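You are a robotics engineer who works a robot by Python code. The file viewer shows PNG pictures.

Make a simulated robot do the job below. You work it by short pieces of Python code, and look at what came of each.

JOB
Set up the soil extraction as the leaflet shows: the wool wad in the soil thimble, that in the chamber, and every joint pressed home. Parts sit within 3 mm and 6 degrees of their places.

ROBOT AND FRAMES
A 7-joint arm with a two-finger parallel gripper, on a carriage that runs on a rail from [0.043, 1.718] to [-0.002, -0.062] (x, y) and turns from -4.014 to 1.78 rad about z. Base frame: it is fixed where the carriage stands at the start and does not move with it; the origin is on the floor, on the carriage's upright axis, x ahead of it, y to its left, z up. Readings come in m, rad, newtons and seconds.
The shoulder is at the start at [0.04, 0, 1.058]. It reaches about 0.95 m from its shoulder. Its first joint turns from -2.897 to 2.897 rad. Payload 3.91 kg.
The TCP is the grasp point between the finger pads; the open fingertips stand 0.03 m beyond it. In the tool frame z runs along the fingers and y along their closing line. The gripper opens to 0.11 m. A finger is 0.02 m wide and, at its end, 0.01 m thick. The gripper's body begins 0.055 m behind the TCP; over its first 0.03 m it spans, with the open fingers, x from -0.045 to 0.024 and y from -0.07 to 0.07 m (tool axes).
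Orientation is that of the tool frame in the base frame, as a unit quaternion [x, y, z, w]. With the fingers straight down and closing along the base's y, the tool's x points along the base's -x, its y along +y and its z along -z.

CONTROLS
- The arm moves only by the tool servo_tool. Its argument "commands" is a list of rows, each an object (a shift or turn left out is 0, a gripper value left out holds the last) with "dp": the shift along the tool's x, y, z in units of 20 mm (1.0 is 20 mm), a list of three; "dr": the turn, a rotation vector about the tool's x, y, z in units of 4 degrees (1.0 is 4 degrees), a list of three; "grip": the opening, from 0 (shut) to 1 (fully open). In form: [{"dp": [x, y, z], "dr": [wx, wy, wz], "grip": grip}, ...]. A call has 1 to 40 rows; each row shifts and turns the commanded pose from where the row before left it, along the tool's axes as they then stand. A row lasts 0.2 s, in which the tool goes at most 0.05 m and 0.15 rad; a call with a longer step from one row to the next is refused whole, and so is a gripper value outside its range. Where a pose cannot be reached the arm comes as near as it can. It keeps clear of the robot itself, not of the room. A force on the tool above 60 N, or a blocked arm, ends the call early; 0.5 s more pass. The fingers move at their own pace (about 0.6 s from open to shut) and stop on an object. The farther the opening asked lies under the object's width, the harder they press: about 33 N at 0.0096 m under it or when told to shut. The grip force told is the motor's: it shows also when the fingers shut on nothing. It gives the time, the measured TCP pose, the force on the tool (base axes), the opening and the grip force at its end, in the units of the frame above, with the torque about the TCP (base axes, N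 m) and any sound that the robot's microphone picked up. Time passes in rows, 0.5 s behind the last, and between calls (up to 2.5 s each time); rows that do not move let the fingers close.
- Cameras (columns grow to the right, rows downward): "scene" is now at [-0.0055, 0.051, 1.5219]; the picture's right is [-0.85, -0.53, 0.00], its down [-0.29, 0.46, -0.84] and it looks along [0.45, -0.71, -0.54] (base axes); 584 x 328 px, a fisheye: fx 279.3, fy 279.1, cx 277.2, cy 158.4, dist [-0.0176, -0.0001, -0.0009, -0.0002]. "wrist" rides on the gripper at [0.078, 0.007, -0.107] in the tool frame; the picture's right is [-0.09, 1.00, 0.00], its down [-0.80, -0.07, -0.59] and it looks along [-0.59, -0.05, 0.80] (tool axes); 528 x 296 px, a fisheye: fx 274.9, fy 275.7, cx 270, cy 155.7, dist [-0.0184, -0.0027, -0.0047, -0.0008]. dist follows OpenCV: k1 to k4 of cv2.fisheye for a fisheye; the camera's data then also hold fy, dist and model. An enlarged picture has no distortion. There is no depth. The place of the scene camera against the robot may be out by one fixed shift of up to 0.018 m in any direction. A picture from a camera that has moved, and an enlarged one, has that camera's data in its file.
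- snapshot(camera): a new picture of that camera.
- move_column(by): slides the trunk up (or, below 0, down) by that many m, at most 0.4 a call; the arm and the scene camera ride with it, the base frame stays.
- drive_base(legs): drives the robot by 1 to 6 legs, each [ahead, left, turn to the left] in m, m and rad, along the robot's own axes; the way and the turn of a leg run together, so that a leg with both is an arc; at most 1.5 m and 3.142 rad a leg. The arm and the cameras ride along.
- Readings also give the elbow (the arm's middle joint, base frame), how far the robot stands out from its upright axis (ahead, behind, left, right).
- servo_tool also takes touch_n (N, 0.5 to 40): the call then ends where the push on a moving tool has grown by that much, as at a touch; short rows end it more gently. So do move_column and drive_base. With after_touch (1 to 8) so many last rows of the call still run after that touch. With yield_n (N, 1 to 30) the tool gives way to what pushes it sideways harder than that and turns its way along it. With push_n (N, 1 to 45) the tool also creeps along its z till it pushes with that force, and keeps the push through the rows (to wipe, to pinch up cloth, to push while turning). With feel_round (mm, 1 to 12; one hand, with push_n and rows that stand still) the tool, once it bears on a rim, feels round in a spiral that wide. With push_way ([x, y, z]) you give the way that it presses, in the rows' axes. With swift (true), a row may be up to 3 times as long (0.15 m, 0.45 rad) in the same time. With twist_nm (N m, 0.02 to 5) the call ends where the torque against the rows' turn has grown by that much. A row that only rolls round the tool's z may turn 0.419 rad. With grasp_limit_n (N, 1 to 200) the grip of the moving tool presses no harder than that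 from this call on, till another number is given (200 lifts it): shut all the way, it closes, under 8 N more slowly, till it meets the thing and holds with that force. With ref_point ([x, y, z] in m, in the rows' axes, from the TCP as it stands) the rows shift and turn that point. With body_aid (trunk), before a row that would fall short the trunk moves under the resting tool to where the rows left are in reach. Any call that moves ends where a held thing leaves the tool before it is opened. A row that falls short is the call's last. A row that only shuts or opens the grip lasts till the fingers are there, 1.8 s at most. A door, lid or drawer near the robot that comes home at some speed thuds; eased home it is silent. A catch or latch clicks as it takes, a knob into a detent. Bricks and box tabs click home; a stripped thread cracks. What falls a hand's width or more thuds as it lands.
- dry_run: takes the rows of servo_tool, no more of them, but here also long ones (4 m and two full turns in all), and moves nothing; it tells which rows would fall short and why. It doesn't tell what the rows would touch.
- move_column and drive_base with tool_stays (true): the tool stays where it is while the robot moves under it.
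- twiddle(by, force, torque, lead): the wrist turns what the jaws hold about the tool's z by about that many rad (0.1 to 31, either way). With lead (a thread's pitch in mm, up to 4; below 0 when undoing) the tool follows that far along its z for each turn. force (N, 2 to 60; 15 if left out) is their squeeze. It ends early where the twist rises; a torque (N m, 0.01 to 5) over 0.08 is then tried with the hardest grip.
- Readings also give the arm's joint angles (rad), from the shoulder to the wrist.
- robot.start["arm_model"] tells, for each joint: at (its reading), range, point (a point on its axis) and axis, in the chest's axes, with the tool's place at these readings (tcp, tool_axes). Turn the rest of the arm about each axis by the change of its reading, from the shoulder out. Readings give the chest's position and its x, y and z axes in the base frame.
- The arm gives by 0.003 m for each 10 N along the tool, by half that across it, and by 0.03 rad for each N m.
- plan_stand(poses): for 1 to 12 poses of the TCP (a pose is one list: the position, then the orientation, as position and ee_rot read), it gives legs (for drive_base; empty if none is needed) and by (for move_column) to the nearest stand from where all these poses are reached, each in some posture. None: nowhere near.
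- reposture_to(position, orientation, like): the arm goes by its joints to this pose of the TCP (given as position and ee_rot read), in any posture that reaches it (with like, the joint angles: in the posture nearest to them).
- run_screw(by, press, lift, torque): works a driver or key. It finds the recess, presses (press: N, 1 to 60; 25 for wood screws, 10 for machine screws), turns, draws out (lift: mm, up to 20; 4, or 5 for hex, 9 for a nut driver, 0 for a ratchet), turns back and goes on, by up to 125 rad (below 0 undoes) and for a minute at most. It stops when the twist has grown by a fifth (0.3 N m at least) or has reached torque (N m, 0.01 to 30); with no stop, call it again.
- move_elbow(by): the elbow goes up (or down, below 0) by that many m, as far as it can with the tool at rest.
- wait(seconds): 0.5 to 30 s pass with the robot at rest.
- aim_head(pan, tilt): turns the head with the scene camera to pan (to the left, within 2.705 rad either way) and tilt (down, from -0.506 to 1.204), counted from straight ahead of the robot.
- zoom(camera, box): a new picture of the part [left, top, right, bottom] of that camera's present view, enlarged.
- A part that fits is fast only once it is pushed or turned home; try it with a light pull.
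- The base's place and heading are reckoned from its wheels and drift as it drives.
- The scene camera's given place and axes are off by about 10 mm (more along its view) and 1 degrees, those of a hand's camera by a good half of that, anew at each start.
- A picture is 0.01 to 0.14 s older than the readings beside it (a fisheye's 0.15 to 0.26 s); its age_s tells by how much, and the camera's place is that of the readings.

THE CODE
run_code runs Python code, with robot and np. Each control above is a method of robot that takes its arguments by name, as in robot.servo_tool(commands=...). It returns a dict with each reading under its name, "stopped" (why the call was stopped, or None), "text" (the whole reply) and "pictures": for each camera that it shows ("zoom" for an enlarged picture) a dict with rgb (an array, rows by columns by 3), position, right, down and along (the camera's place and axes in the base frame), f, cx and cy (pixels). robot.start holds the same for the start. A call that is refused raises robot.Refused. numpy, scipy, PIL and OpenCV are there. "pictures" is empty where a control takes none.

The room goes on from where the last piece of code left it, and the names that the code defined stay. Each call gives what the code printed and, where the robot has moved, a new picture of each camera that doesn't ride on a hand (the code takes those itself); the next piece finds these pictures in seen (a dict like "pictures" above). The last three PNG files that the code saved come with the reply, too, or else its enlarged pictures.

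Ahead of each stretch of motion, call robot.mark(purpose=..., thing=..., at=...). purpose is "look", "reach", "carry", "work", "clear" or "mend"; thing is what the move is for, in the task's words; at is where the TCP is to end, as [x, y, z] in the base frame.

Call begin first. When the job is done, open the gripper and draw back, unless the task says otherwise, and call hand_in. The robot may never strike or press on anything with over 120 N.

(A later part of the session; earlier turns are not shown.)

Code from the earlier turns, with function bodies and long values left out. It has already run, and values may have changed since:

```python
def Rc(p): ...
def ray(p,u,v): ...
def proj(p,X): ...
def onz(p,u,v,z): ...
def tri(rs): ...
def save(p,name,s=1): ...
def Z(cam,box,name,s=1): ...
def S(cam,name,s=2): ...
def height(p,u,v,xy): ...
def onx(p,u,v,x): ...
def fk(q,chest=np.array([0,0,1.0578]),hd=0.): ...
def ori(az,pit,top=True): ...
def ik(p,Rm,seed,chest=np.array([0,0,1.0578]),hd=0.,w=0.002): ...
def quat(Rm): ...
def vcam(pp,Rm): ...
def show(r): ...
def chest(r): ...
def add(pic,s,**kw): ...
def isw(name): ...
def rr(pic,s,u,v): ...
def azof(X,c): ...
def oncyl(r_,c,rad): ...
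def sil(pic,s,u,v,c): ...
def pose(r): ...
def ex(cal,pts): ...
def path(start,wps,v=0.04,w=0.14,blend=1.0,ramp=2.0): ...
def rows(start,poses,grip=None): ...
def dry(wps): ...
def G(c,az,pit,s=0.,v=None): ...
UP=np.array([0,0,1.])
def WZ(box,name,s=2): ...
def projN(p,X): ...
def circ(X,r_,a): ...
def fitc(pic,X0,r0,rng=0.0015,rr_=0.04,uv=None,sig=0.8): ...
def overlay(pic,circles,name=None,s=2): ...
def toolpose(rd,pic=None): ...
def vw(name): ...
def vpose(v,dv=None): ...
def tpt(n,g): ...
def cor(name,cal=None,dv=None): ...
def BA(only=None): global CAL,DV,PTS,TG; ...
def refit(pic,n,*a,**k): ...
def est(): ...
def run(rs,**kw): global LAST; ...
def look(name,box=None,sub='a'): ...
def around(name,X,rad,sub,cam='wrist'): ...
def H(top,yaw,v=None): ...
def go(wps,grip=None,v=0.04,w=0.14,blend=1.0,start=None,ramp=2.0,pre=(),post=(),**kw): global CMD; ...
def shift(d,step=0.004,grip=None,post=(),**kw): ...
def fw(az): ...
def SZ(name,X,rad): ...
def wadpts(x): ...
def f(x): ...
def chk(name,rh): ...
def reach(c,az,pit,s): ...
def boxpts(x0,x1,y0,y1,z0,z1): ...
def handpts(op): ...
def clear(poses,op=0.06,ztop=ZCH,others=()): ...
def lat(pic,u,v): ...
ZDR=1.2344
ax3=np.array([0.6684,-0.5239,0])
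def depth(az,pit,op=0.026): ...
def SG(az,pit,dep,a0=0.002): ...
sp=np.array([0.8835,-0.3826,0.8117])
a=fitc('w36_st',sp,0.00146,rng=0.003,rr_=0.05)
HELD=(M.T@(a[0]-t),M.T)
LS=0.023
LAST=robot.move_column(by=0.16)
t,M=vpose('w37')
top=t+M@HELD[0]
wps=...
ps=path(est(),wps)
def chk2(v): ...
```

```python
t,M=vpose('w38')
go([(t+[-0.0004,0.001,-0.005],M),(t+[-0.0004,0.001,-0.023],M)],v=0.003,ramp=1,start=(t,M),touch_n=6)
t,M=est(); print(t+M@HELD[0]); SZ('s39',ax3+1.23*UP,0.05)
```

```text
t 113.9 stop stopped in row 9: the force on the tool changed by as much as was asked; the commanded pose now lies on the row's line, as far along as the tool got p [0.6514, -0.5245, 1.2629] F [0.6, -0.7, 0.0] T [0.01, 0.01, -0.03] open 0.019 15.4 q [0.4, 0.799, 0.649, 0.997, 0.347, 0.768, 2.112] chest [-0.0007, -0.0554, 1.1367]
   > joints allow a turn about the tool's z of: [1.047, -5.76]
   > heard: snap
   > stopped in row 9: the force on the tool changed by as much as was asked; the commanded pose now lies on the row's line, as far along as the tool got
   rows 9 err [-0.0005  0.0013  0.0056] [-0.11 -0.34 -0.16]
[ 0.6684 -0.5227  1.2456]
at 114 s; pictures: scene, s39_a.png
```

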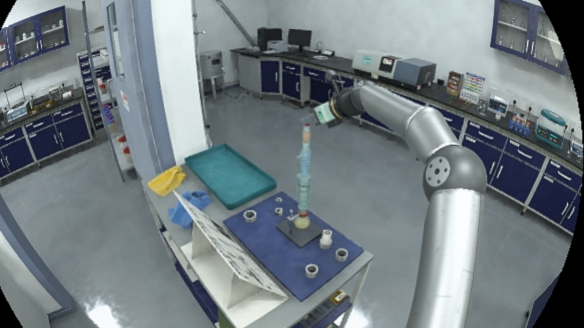

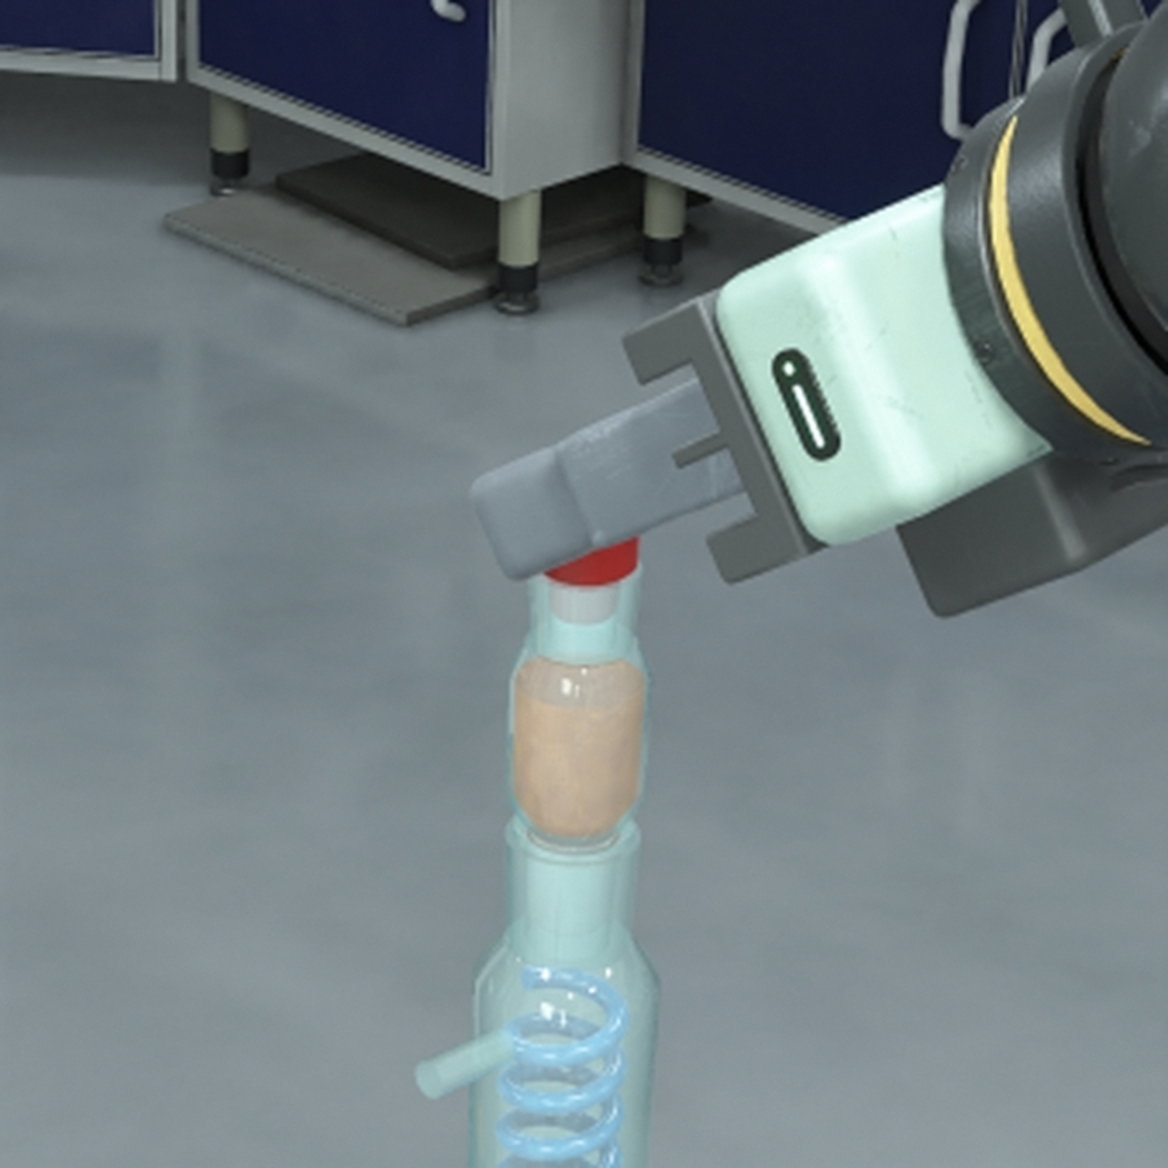

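```python
robot.mark(purpose='work',thing='red stopper',at=LAST['position'])
shift([0,0,0.004],step=0.001,touch_n=3)
SZ('s40',ax3+1.23*UP,0.05)
```

```text
t 115.2 stop stopped in row 4: the force on the tool changed by as much as was asked; the commanded pose now lies on the row's line, as far along as the tool got p [0.6516, -0.5247, 1.263] F [0.0, 0.3, -0.2] T [-0.05, 0.02, -0.01] open 0.019 15.3 q [0.394, 0.801, 0.642, 0.988, 0.344, 0.777, 2.121] chest [-0.0007, -0.0555, 1.1368]
   > joints allow a turn about the tool's z of: [1.047, -5.76]
   > stopped in row 4: the force on the tool changed by as much as was asked; the commanded pose now lies on the row's line, as far along as the tool got
   moved [ 0.0003 -0.0003 -0.    ] [0.2  0.35 0.02]
   top [ 0.6686 -0.523   1.2455] ax [-0.0014 -0.003   1.    ]
at 115 s; pictures: scene, s40_a.png
```

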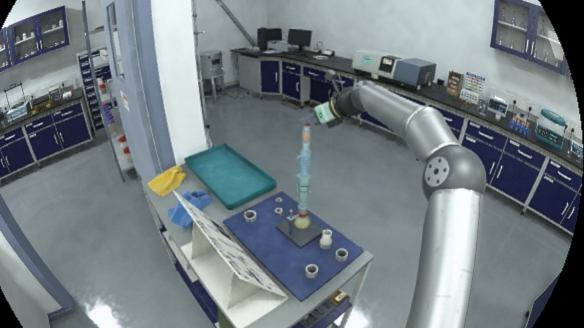

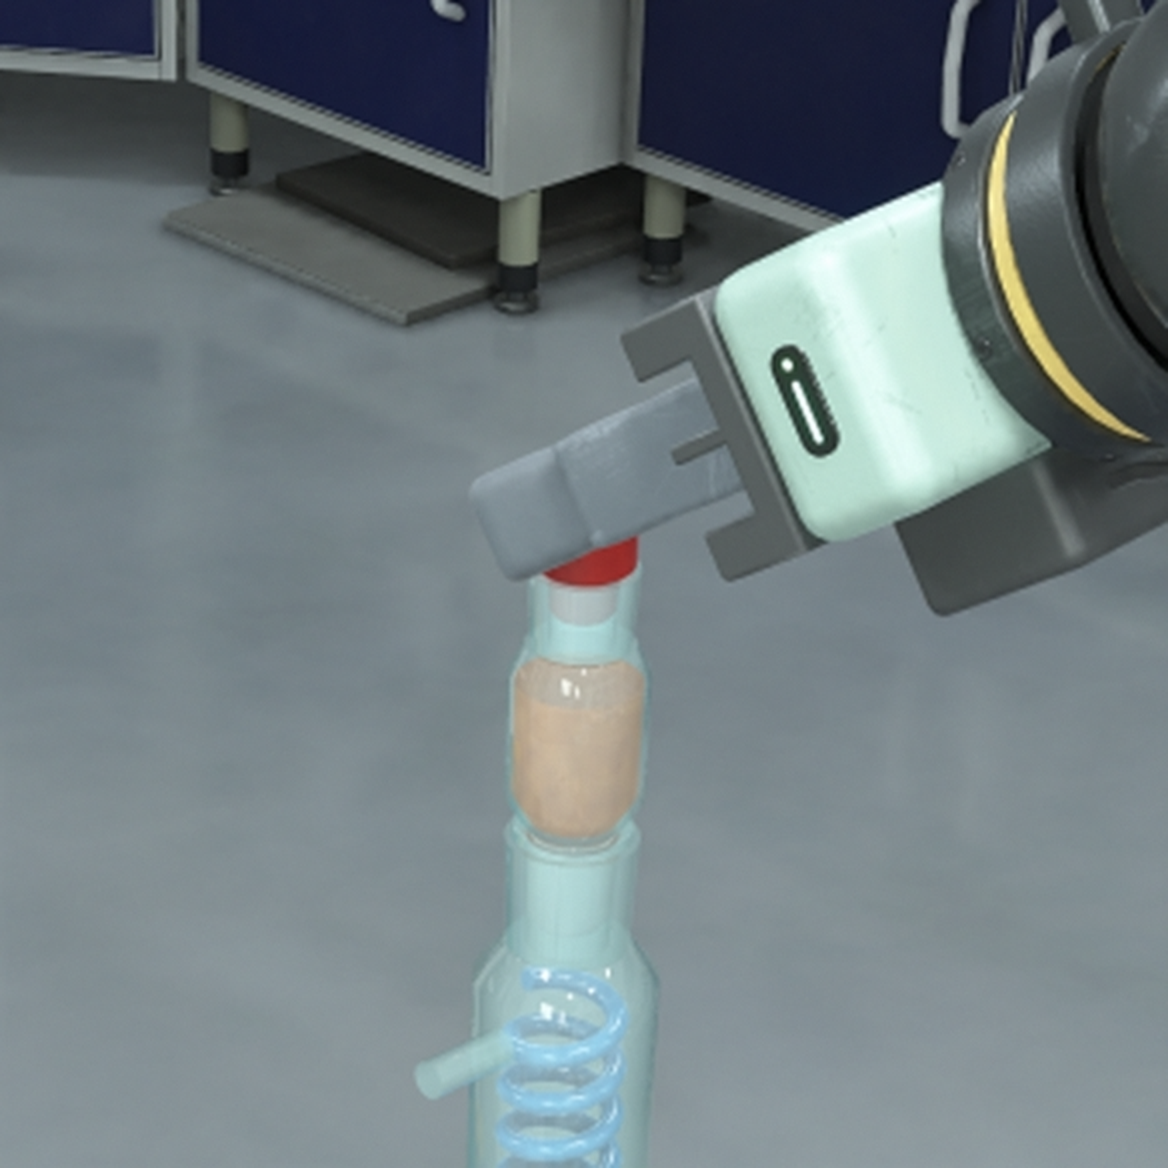

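```python
HELD=None
t,M=est(); end=t-0.15*fw(4.5)+0.06*UP
robot.mark(purpose='clear',thing='red stopper',at=end.tolist())
go([(end,M)],v=0.035,pre=[{'grip':0.05/0.11}],grip=lambda i,n:0.11 if i==0 else None,post=[{}])
look('w41'); around('w41',ax3+1.08*UP,0.17,'all')
SZ('s41',ax3+1.02*UP,0.24); SZ('s42',ax3+0.99*UP,0.08)
```

```text
t 117.4 stop None p [0.5009, -0.5355, 1.3226] F [0.0, 0.2, 0.5] T [0.0, 0.02, -0.03] open 0.11 0.1 q [0.785, 0.536, 0.766, 1.304, 0.532, 0.888, 1.932] chest [-0.0009, -0.0555, 1.1368]
   > joints allow a turn about the tool's z of: [1.222, -5.76]
   rows 9 err [-0.0008  0.0007 -0.0003] [-0.05  0.06 -0.09]
at 117 s; pictures: scene, w41_all.png, s41_a.png, s42_a.png
```

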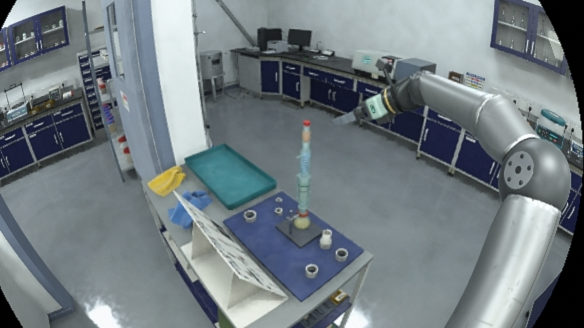

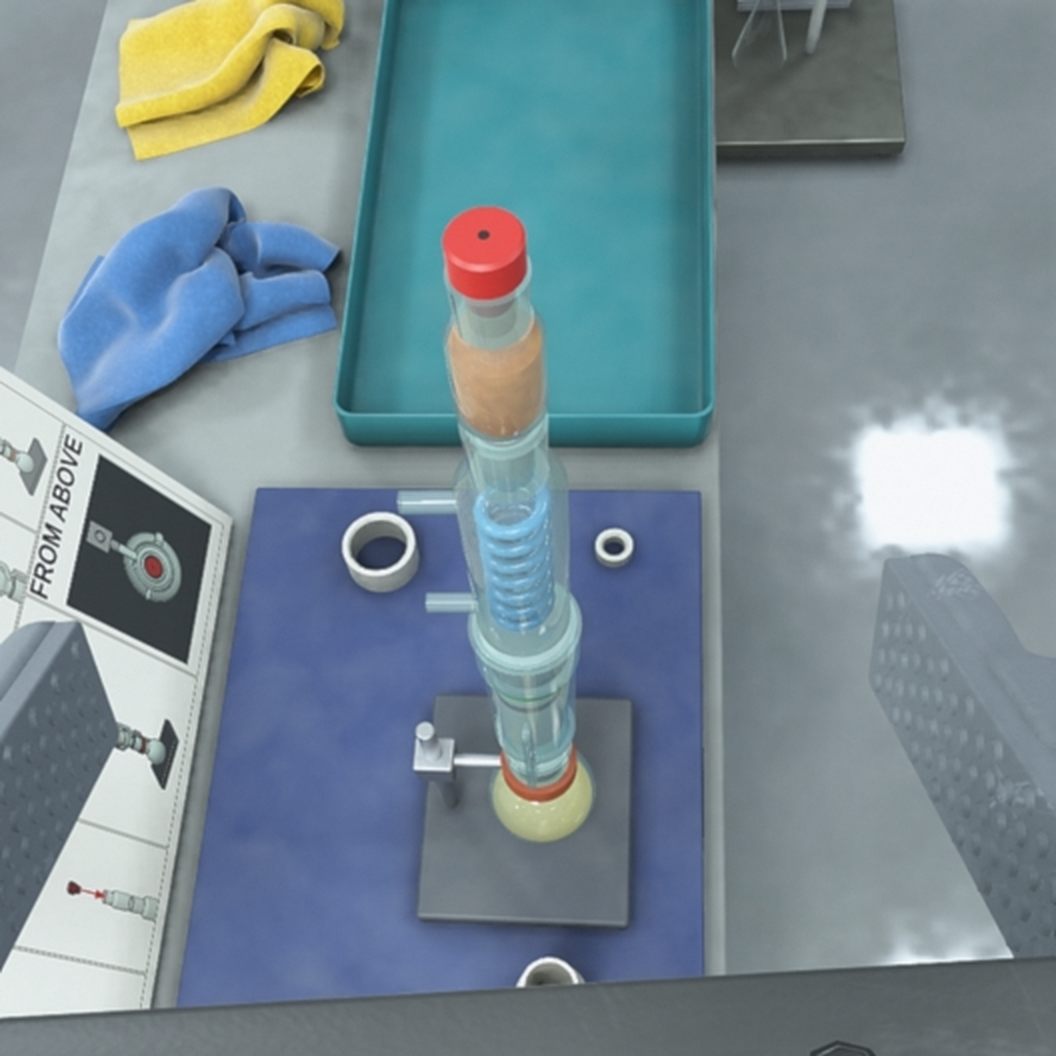

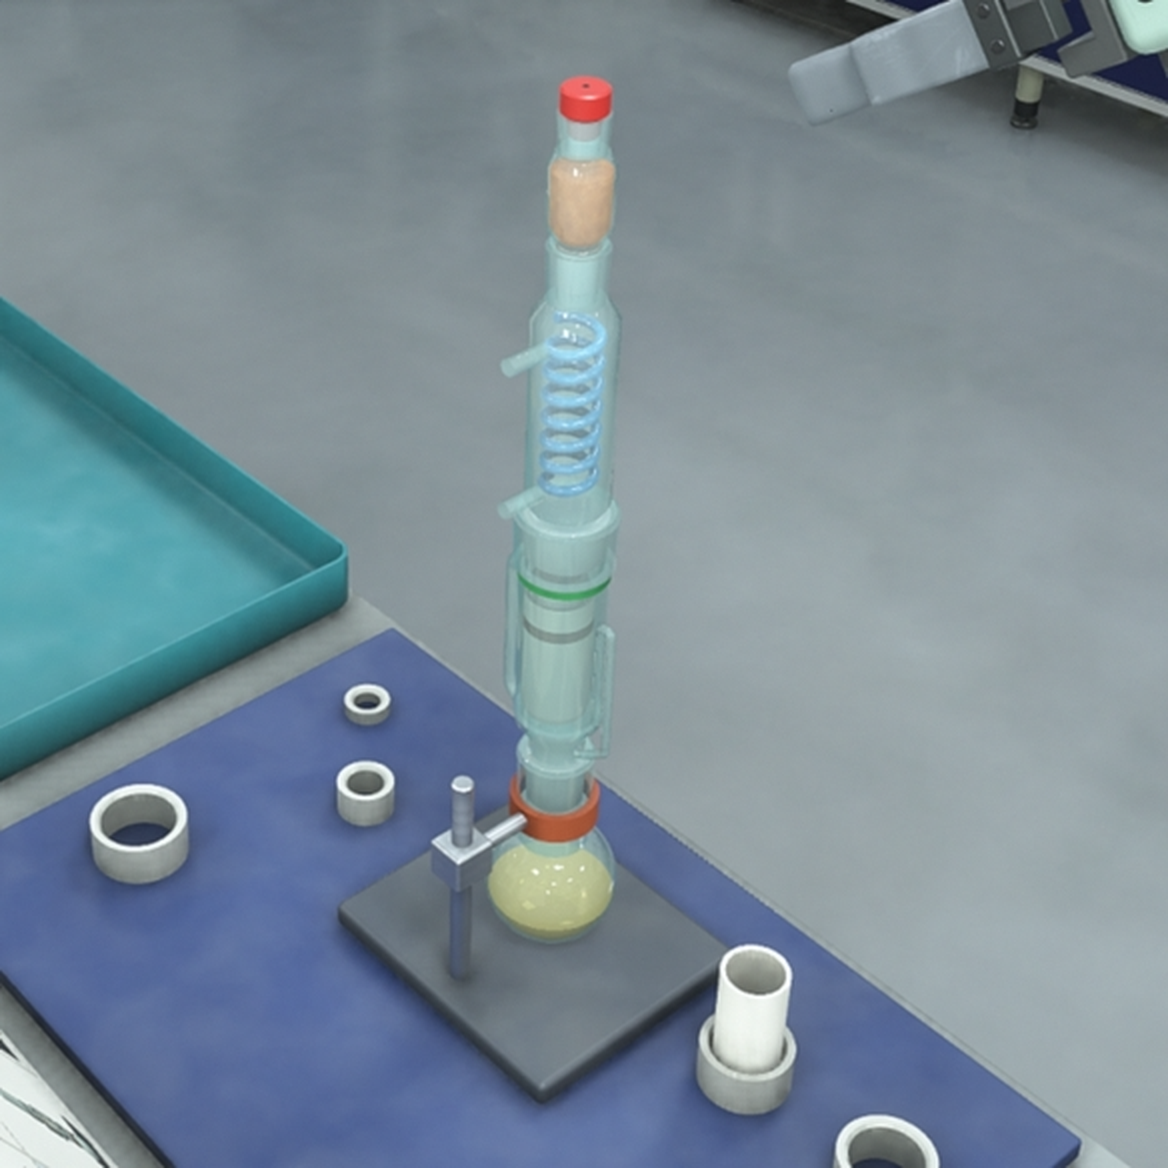

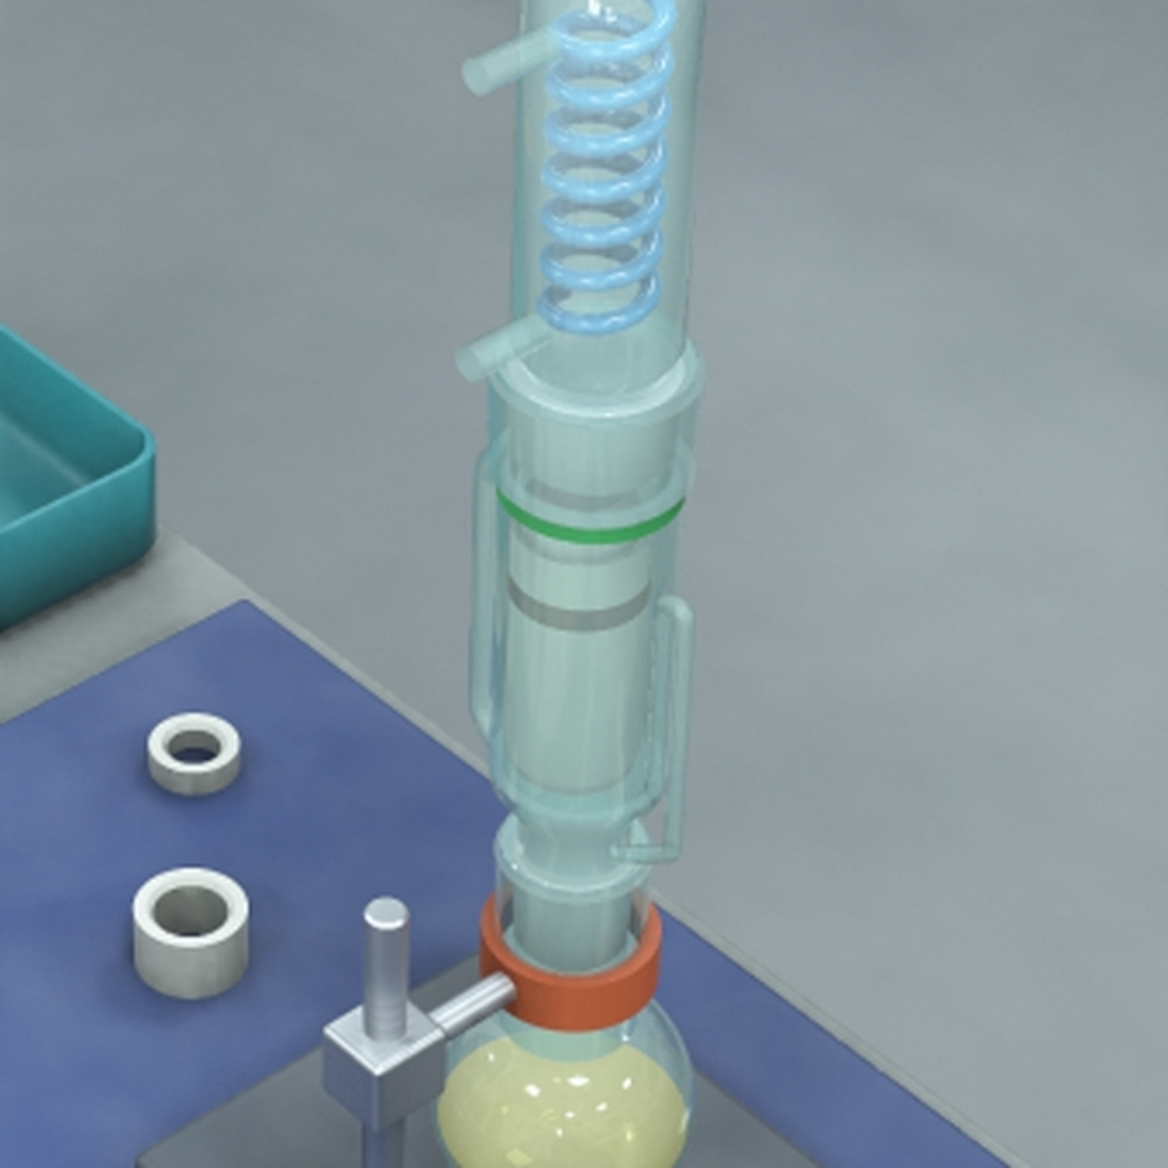

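Request:
hand_in()

```text
Handed in.
```

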